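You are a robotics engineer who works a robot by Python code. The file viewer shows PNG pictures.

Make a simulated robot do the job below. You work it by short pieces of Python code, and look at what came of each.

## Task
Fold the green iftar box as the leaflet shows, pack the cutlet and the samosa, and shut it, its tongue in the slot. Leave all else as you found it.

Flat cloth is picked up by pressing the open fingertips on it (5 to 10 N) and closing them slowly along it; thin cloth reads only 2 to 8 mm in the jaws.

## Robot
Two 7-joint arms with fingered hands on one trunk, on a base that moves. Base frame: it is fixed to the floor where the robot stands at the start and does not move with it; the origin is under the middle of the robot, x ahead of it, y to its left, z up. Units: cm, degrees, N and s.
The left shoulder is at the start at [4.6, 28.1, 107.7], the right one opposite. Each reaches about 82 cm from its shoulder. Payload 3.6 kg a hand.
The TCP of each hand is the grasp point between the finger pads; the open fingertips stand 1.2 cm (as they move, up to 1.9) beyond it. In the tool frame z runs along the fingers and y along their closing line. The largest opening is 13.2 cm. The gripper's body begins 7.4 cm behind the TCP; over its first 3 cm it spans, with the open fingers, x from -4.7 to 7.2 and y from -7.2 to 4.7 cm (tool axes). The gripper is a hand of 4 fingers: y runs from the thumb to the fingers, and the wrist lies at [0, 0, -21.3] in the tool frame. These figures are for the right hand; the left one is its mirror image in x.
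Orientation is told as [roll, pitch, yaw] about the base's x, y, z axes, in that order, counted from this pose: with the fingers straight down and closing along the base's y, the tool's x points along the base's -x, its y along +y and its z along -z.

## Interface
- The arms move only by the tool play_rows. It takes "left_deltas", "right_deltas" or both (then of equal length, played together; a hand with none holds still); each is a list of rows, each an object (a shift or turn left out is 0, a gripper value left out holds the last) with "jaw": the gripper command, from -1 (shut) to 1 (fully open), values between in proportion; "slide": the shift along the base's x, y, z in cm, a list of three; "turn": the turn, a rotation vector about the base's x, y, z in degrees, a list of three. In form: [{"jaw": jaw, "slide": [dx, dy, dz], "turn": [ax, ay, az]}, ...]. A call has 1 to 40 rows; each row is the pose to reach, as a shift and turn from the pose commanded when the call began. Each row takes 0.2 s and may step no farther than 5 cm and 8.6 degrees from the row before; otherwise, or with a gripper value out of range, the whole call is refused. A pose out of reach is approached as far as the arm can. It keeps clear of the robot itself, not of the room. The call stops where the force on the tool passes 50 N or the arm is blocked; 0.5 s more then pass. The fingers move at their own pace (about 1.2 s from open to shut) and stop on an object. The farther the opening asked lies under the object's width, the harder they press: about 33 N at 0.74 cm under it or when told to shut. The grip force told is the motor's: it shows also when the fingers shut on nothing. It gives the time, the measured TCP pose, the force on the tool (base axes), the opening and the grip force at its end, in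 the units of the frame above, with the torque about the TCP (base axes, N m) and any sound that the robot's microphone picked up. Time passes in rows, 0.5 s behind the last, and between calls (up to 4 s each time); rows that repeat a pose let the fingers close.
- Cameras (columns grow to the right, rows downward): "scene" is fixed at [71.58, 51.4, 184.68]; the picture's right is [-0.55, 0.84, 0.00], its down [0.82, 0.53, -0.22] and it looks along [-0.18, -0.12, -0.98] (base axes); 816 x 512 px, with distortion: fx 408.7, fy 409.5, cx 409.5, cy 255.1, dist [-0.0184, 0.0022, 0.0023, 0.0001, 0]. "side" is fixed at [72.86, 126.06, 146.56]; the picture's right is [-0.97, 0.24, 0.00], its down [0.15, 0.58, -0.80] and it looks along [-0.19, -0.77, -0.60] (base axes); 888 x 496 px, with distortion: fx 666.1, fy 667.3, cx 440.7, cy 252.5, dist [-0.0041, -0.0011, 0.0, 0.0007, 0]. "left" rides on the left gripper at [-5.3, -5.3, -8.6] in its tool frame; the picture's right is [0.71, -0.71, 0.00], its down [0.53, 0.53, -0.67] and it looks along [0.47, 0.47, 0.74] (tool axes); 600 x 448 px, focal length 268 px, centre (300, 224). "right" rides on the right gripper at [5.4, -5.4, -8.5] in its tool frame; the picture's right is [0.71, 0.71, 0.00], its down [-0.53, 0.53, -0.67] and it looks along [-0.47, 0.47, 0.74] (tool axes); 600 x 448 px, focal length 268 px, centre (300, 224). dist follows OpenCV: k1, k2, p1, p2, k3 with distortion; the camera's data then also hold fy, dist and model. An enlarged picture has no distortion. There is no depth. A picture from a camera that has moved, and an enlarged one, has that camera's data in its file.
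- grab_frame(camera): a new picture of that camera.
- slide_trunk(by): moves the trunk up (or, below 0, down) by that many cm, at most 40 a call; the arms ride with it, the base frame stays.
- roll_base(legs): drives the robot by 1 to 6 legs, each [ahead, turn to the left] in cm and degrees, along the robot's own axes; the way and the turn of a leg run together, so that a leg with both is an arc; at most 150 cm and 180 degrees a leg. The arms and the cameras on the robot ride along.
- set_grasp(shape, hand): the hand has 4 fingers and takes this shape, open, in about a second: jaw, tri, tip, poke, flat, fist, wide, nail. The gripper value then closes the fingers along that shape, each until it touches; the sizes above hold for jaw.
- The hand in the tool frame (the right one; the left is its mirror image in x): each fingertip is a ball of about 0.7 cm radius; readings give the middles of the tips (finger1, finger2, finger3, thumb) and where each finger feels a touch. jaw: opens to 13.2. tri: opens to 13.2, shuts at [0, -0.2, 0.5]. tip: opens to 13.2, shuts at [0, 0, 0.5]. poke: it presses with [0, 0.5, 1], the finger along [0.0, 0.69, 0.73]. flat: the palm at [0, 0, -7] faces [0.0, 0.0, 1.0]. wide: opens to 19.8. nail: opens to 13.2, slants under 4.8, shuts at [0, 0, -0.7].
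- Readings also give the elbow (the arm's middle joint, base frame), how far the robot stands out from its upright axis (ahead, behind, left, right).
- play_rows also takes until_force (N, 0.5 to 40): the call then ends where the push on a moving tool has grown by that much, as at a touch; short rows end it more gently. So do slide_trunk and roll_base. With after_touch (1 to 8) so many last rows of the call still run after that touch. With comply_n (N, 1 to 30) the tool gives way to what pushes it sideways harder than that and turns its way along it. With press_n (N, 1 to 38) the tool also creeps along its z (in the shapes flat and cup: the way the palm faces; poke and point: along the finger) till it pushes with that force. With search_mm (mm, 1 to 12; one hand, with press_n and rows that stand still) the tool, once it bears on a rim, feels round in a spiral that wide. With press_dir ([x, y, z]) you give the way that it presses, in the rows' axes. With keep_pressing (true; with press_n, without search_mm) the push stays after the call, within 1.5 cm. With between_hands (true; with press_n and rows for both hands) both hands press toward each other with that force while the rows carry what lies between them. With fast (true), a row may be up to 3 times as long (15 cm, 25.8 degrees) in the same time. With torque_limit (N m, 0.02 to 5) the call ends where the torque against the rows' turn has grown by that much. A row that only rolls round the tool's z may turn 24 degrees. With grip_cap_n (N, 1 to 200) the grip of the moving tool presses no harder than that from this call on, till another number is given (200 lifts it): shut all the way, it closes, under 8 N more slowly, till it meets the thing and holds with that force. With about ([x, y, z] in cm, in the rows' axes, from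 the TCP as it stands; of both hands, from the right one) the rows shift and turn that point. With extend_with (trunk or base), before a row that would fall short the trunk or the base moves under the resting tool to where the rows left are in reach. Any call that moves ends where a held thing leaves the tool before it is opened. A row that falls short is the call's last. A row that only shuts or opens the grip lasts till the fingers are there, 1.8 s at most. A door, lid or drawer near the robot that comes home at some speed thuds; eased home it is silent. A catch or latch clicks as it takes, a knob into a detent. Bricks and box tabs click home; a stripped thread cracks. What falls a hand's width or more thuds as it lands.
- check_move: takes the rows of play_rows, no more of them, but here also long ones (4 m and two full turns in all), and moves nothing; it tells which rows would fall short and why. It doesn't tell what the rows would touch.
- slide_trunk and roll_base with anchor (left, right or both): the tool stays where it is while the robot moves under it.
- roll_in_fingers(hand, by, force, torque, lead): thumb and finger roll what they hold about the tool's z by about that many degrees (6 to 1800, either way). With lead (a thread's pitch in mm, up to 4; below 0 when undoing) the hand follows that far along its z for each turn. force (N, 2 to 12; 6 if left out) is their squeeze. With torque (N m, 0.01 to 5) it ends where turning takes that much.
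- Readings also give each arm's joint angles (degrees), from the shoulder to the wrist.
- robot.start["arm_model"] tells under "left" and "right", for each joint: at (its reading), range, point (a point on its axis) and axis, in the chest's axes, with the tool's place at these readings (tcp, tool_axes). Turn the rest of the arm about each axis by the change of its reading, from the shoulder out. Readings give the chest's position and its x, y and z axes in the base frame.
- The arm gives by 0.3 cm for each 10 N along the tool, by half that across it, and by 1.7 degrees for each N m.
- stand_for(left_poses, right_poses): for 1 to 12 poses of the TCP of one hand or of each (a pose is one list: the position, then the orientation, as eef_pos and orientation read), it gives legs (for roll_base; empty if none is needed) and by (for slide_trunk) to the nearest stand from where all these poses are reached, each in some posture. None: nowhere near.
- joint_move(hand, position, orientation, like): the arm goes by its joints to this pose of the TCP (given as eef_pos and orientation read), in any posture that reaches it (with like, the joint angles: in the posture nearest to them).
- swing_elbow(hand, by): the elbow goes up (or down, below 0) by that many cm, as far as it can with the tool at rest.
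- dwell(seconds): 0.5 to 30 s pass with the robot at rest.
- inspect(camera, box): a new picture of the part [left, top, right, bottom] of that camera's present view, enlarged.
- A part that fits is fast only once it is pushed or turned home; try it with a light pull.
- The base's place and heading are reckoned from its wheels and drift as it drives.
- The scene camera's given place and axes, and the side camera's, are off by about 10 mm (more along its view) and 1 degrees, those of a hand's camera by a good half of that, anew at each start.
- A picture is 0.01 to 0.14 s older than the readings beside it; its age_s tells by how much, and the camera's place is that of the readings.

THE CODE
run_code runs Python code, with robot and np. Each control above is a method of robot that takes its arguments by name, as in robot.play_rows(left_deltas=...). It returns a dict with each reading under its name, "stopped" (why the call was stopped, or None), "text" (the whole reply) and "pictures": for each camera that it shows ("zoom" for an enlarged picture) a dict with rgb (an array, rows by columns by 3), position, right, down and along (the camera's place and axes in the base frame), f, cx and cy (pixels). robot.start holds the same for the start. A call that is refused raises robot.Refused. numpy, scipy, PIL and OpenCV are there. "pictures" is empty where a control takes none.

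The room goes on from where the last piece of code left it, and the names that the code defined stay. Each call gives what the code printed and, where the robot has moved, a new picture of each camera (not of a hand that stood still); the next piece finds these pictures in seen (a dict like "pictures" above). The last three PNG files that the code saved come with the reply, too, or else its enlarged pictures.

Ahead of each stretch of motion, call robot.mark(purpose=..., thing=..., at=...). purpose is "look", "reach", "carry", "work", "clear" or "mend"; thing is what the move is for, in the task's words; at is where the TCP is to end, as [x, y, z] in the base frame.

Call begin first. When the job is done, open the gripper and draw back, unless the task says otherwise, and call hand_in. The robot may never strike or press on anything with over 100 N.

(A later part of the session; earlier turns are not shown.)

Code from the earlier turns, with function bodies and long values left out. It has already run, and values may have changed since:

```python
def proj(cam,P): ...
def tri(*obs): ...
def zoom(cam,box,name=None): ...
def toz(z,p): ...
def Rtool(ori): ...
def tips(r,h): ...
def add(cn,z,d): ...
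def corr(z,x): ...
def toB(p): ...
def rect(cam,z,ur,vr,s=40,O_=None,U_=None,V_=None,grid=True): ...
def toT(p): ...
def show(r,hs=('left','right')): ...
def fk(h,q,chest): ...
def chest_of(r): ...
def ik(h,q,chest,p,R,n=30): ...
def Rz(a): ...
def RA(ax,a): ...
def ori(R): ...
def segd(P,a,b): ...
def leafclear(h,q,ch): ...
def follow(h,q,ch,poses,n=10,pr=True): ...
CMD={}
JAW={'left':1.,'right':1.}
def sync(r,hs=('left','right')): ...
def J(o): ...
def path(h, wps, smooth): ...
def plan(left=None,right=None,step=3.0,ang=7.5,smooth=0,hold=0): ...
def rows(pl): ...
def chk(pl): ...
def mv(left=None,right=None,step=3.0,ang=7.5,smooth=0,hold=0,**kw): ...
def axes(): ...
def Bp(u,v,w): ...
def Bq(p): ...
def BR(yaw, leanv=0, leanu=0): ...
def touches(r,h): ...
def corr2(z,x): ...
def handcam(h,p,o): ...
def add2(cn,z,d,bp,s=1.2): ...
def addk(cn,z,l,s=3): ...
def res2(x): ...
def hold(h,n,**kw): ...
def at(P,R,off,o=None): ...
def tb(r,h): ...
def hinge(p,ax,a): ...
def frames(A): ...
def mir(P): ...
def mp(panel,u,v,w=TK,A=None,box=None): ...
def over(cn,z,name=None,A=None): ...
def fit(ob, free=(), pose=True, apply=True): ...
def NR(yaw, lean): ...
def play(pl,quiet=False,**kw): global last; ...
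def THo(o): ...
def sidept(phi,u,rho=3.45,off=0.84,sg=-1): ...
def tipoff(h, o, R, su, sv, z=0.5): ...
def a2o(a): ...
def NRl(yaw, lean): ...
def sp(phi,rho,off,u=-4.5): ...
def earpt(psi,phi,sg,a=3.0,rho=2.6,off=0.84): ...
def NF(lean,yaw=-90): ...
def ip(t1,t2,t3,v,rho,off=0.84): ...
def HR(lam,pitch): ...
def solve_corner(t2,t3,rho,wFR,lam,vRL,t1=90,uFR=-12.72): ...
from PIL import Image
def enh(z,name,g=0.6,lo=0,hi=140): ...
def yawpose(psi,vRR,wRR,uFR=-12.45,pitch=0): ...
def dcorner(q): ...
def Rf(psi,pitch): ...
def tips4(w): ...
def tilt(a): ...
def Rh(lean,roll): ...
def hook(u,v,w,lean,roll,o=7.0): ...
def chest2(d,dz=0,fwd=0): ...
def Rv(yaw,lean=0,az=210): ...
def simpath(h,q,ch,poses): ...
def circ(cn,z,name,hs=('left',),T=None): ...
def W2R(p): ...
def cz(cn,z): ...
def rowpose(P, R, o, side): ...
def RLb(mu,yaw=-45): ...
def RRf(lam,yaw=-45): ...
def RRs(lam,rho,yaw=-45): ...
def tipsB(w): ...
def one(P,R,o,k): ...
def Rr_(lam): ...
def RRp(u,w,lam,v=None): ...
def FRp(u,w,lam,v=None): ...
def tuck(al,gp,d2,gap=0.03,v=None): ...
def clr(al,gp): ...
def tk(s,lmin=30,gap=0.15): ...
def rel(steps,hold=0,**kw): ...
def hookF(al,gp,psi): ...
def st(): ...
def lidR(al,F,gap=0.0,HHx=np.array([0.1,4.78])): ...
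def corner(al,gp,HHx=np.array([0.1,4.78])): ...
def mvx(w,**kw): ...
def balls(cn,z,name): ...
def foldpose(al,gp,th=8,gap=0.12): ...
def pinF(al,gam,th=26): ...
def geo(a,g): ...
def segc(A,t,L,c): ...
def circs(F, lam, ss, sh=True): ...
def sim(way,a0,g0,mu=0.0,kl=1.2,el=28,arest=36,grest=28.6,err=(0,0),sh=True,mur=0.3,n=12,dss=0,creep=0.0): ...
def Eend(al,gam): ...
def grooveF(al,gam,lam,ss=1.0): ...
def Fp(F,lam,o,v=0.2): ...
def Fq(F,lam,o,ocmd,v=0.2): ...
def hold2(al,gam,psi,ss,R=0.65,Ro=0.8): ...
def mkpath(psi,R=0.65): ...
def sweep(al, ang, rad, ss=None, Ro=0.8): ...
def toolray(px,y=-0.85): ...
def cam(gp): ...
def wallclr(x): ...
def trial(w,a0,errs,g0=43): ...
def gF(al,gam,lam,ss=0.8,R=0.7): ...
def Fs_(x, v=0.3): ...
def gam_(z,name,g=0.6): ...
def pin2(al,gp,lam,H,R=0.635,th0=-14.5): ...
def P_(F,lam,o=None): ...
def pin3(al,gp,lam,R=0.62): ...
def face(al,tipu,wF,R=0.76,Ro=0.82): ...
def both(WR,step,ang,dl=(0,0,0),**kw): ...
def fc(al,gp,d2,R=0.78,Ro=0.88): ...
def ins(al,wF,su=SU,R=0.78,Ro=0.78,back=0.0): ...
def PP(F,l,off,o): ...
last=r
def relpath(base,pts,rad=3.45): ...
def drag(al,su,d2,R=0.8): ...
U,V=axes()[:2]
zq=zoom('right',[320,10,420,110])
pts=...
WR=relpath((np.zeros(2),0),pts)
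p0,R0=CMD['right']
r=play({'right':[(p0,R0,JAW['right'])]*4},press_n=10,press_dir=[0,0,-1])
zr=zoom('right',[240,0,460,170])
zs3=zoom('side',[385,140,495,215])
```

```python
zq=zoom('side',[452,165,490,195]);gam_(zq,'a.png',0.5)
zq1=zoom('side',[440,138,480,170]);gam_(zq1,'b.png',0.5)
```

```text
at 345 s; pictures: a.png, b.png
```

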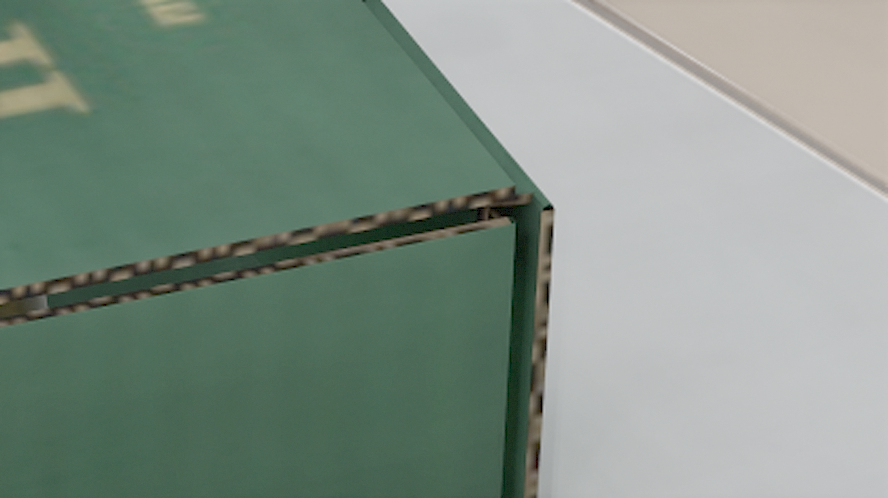

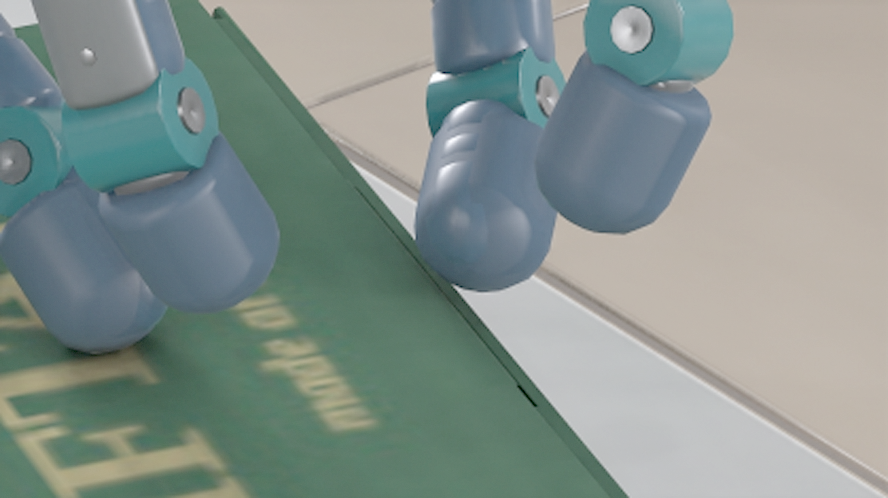

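```python
sync(last)
pR,RR0=CMD['right'];pL,RL0=CMD['left']
up=np.array([0,0,1.])
WR=[(pR+1.5*up,RR0,5.4),(pR+5*up-1.0*U-2.0*V,RA(-V,4)@RR0,8.0),(pR+11*up-2.5*U-8*V,RA(-V,10)@RR0,13.2)]
WL=[(pL+0.9*U+0.8*up,RL0,None),(pL+2.5*U+5*up,RL0,0.5),(pL+4.5*U+13*up+2*V,RL0,13.2)]
pl=plan(left=WL,right=WR,step=1.8,ang=5,smooth=6);chk(pl)
for (p,R,j),(p2,R2,j2) in zip(pl['left'],pl['right']): print(Bq(p).round(1),round(j,2),Bq(p2).round(1),round(j2,2))
```

```text
rows 9 every row is in reach
left fingertips at the last pose, as now bent (base frame): [[59.1, 18.3, 95.0], [59.1, 19.1, 94.9], [58.3, 19.0, 95.1], [58.4, 18.3, 95.2]]
right fingertips at the last pose, as now bent (base frame): [[39.6, 7.2, 93.9], [38.8, 11.0, 96.7], [43.5, 11.5, 97.4], [44.2, 7.7, 94.7]]
left model q [ 62.  66. -70. 103.  97. -82. 118.] elb [ 51.  45. 122.] leaf [14.4 14.4 33.7] err 0.0
right model q [ 65.  13. -74. 106.  65. -59. -60.] elb [ 34. -32. 112.] leaf [69.7 43.1 29. ] err 0.0
[ 2.6 -0.7  5.8] -1.0 [-9.6  1.8  9.3] -0.16
[ 3.3 -0.7  7.5] -0.96 [-10.    1.   10.8] 0.01
[ 3.9 -0.6  9.1] -0.93 [-10.4   0.2  12.1] 0.16
[ 4.3 -0.4 10.6] -0.73 [-10.7  -0.7  13.2] 0.29
[ 4.7 -0.1 11.9] -0.39 [-10.9  -1.7  14.3] 0.43
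[ 5.   0.3 13.4] -0.04 [-11.2  -2.8  15.4] 0.57
[ 5.4  0.6 14.8] 0.31 [-11.5  -3.8  16.4] 0.72
[ 5.8  1.  16.2] 0.65 [-11.7  -4.9  17.5] 0.86
[ 6.1  1.3 17.7] 1.0 [-12.   -6.   18.6] 1.0
at 345 s; pictures: scene, side
```

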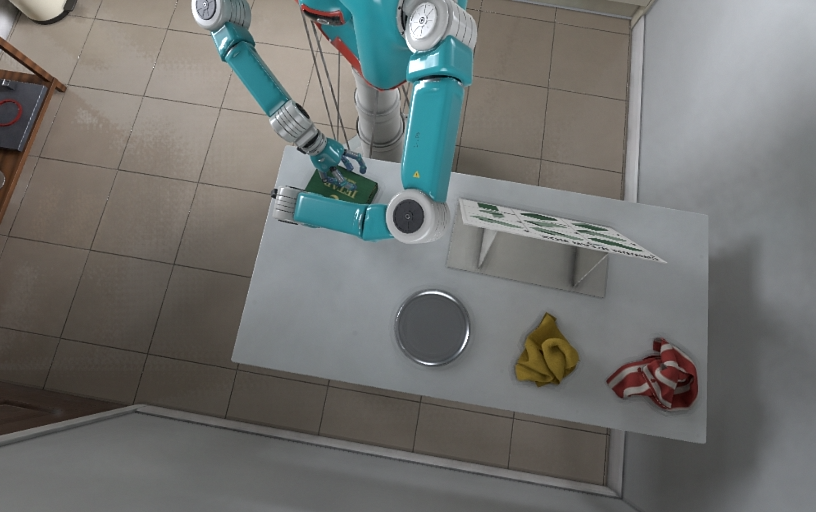

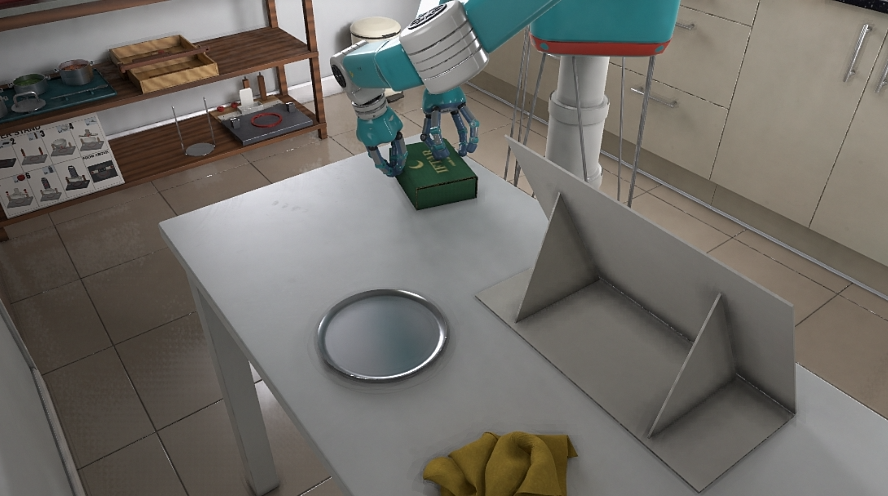

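```python
pl['left']=[(p,R,JAW['left'] if i<3 else j) for i,(p,R,j) in enumerate(pl['left'])]
pl['right']=[(p,R,JAW['right'] if i<1 else j) for i,(p,R,j) in enumerate(pl['right'])]
robot.mark(purpose='clear',thing='iftar box',at=[float(v) for v in pl['right'][-1][0]])
r=play(pl)
zs3=zoom('side',[385,130,495,215]);gam_(zs3,'a.png')
zq=zoom('side',[452,165,490,195]);gam_(zq,'b.png',0.5)
zc=zoom('scene',[290,145,390,225]);gam_(zc,'c.png',0.7)
```

```text
t 347.6 stopped None {}
  left tcp [ 6.38  1.37 17.77] [-11.1, 10.5, -39.1] F [-0.2, 0.0, -0.3] w 9.23 gf 0.0 tips [[9.69, -2.37, 16.24], [9.77, 5.02, 16.24], [2.69, 5.11, 18.17], [2.64, -2.32, 18.2]] touch []
  right tcp [-12.19  -5.94  18.03] [20.4, -30.8, 47.5] F [0.3, 0.2, 0.4] w 12.96 gf 0.1 tips [[-16.93, -9.76, 13.91], [-17.54, -1.21, 19.83], [-7.32, -1.51, 21.39], [-6.73, -10.09, 15.41]] touch []
at 348 s; pictures: scene, right, left, side, a.png, b.png, c.png
```

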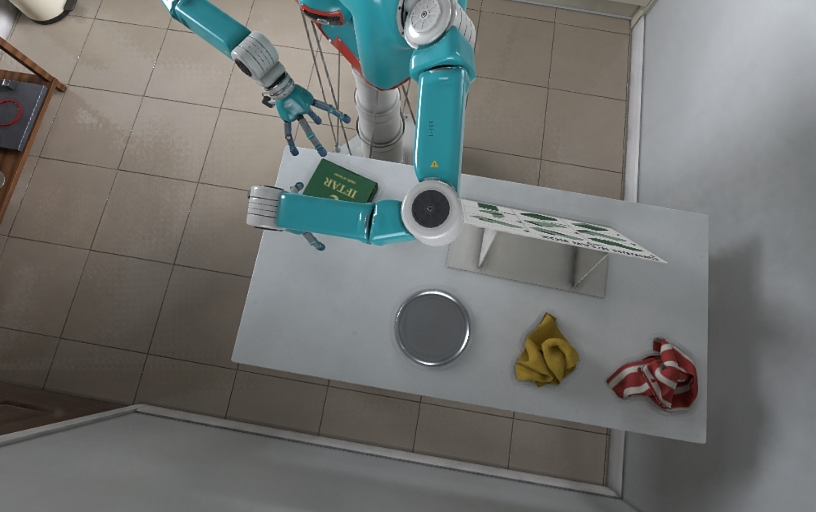

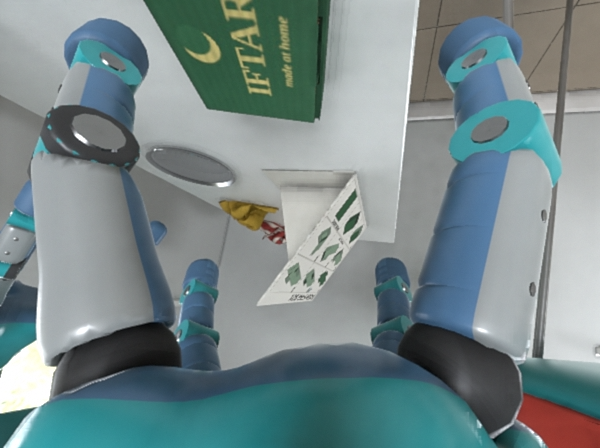

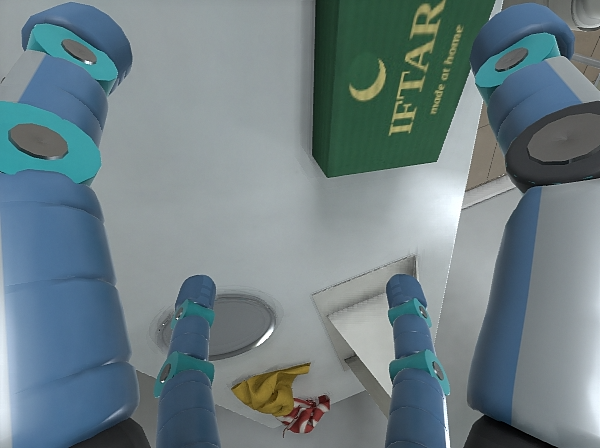

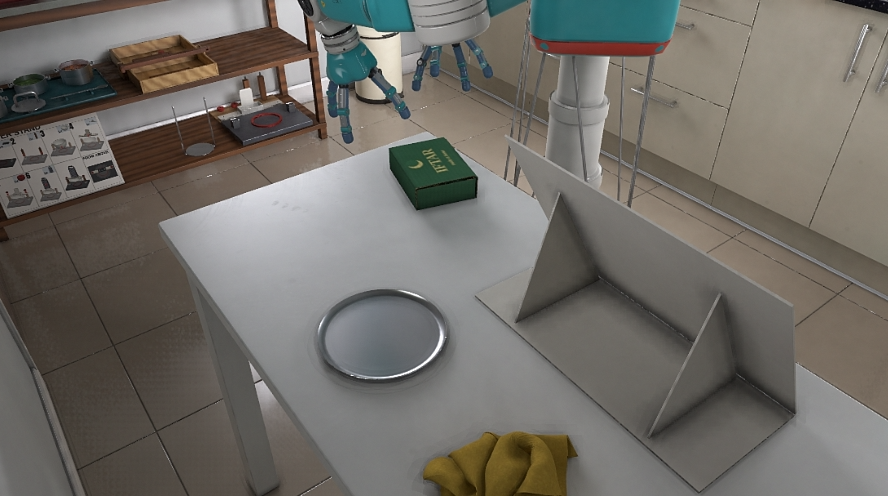

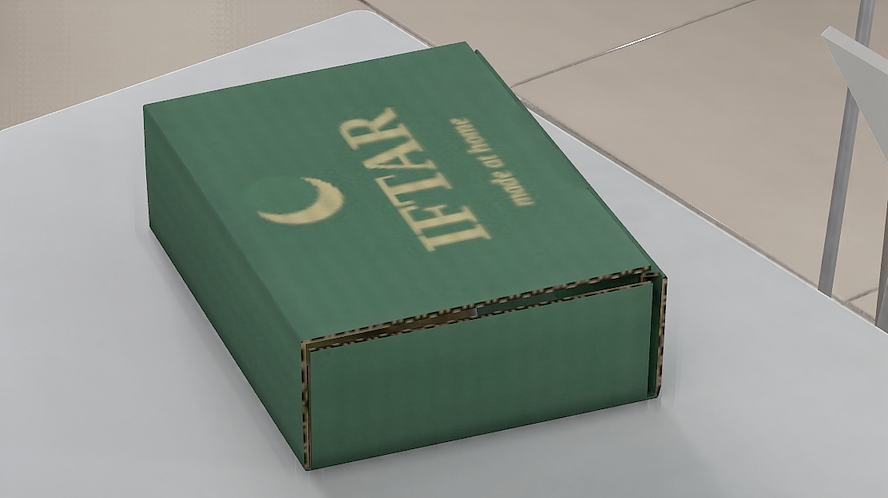

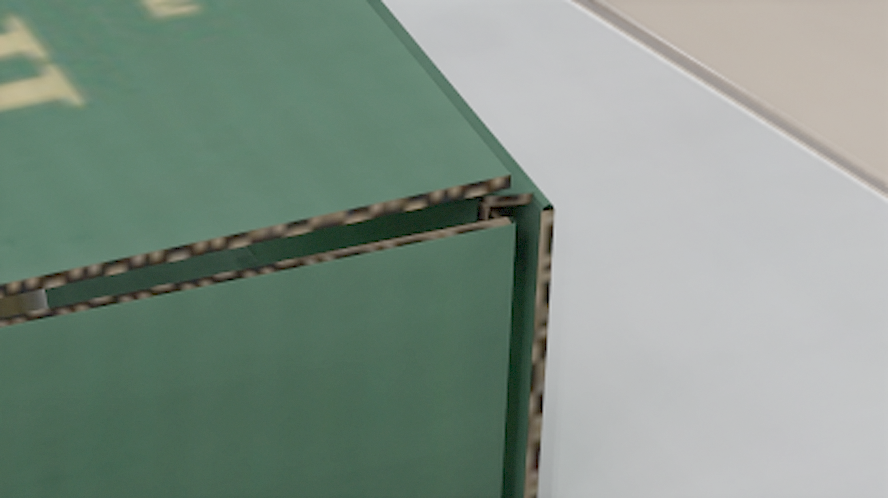

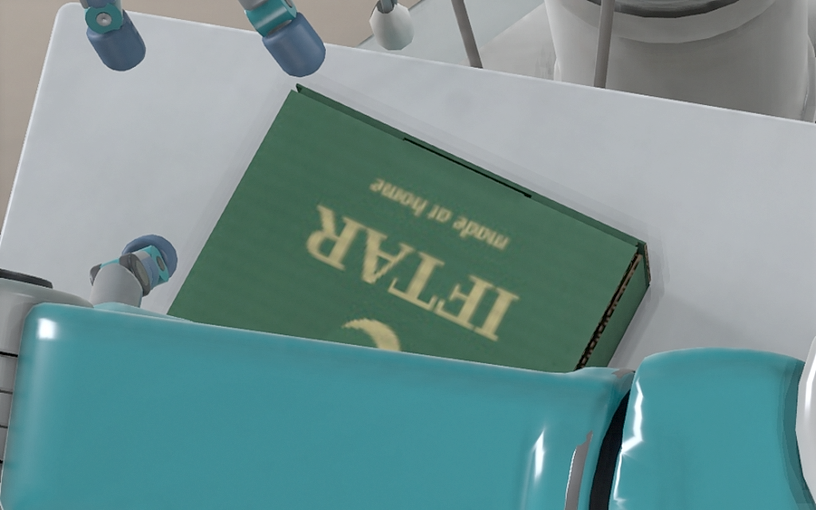

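```python
r=robot.dwell(seconds=6);last=r;print(r['clock'],r['left_width'],r['right_width'],[l for l in r['text'].split('\n') if 'heard' in l or 'sound' in l])
zq5=zoom('side',[452,165,490,195]);gam_(zq5,'a.png',0.5)
s1=robot.grab_frame(camera='scene')['pictures']['scene']['rgb'];s0=robot.start['pictures']['scene']['rgb']
Image.fromarray(np.vstack([s0[120:460,200:740],s1[120:460,200:740]])).resize((810,1020)).save('b.png')
zr=zoom('right',[220,0,380,130]);gam_(zr,'c.png',0.6)
```

```text
354.0 13.07 13.07 []
at 354 s; pictures: scene, side, a.png, b.png, c.png
```

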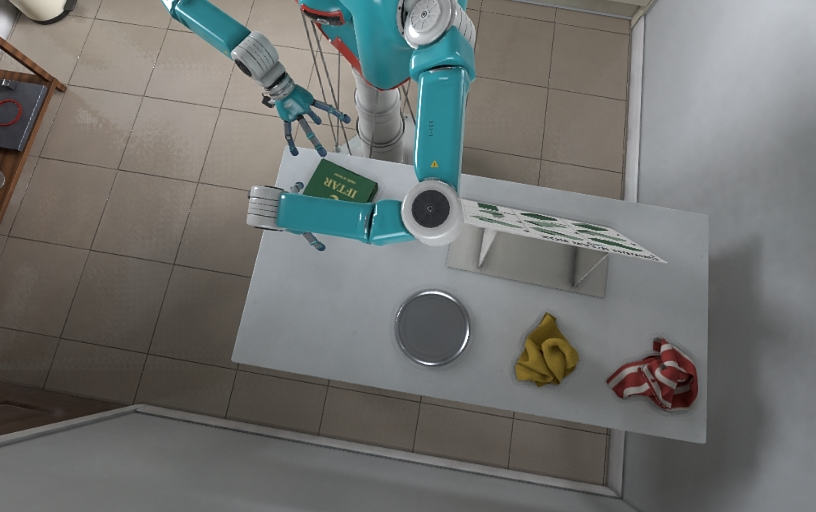

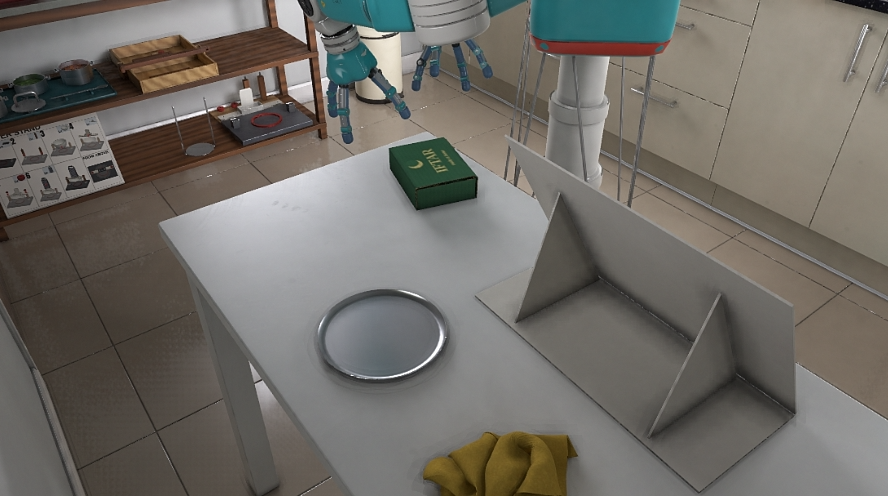

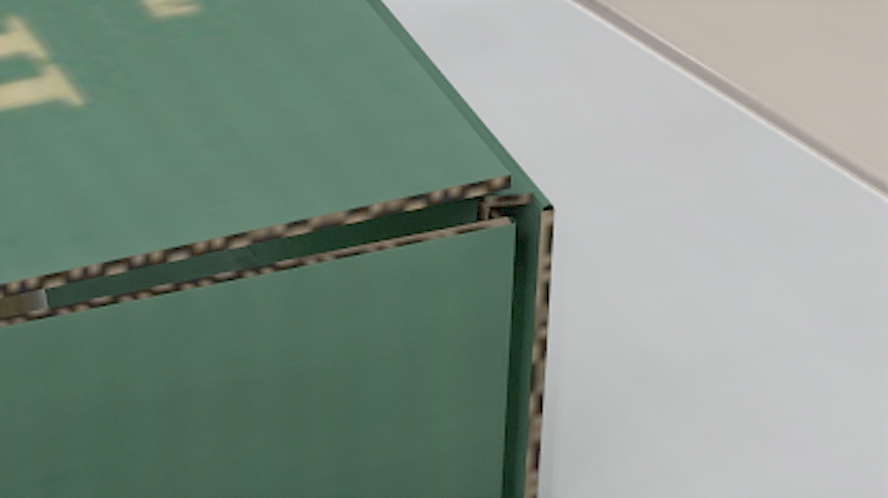

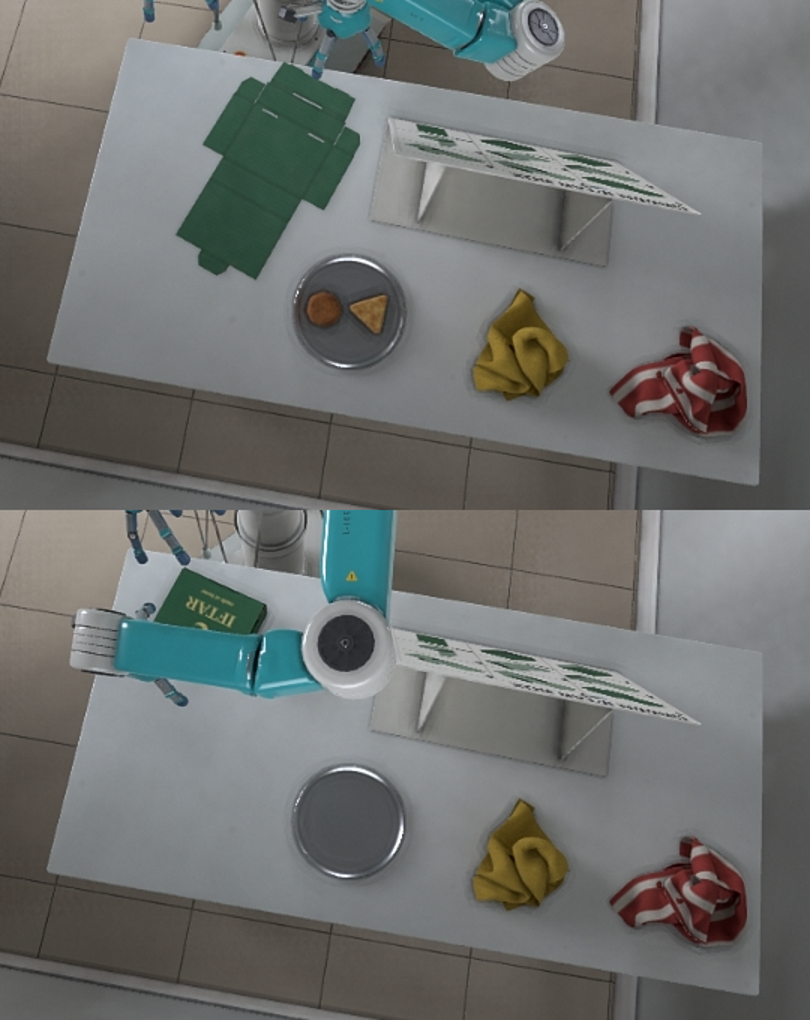

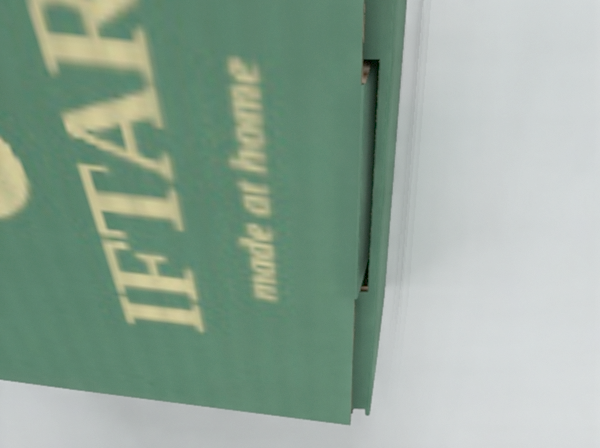

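Request:
hand_in()

```text
Handed in.
```

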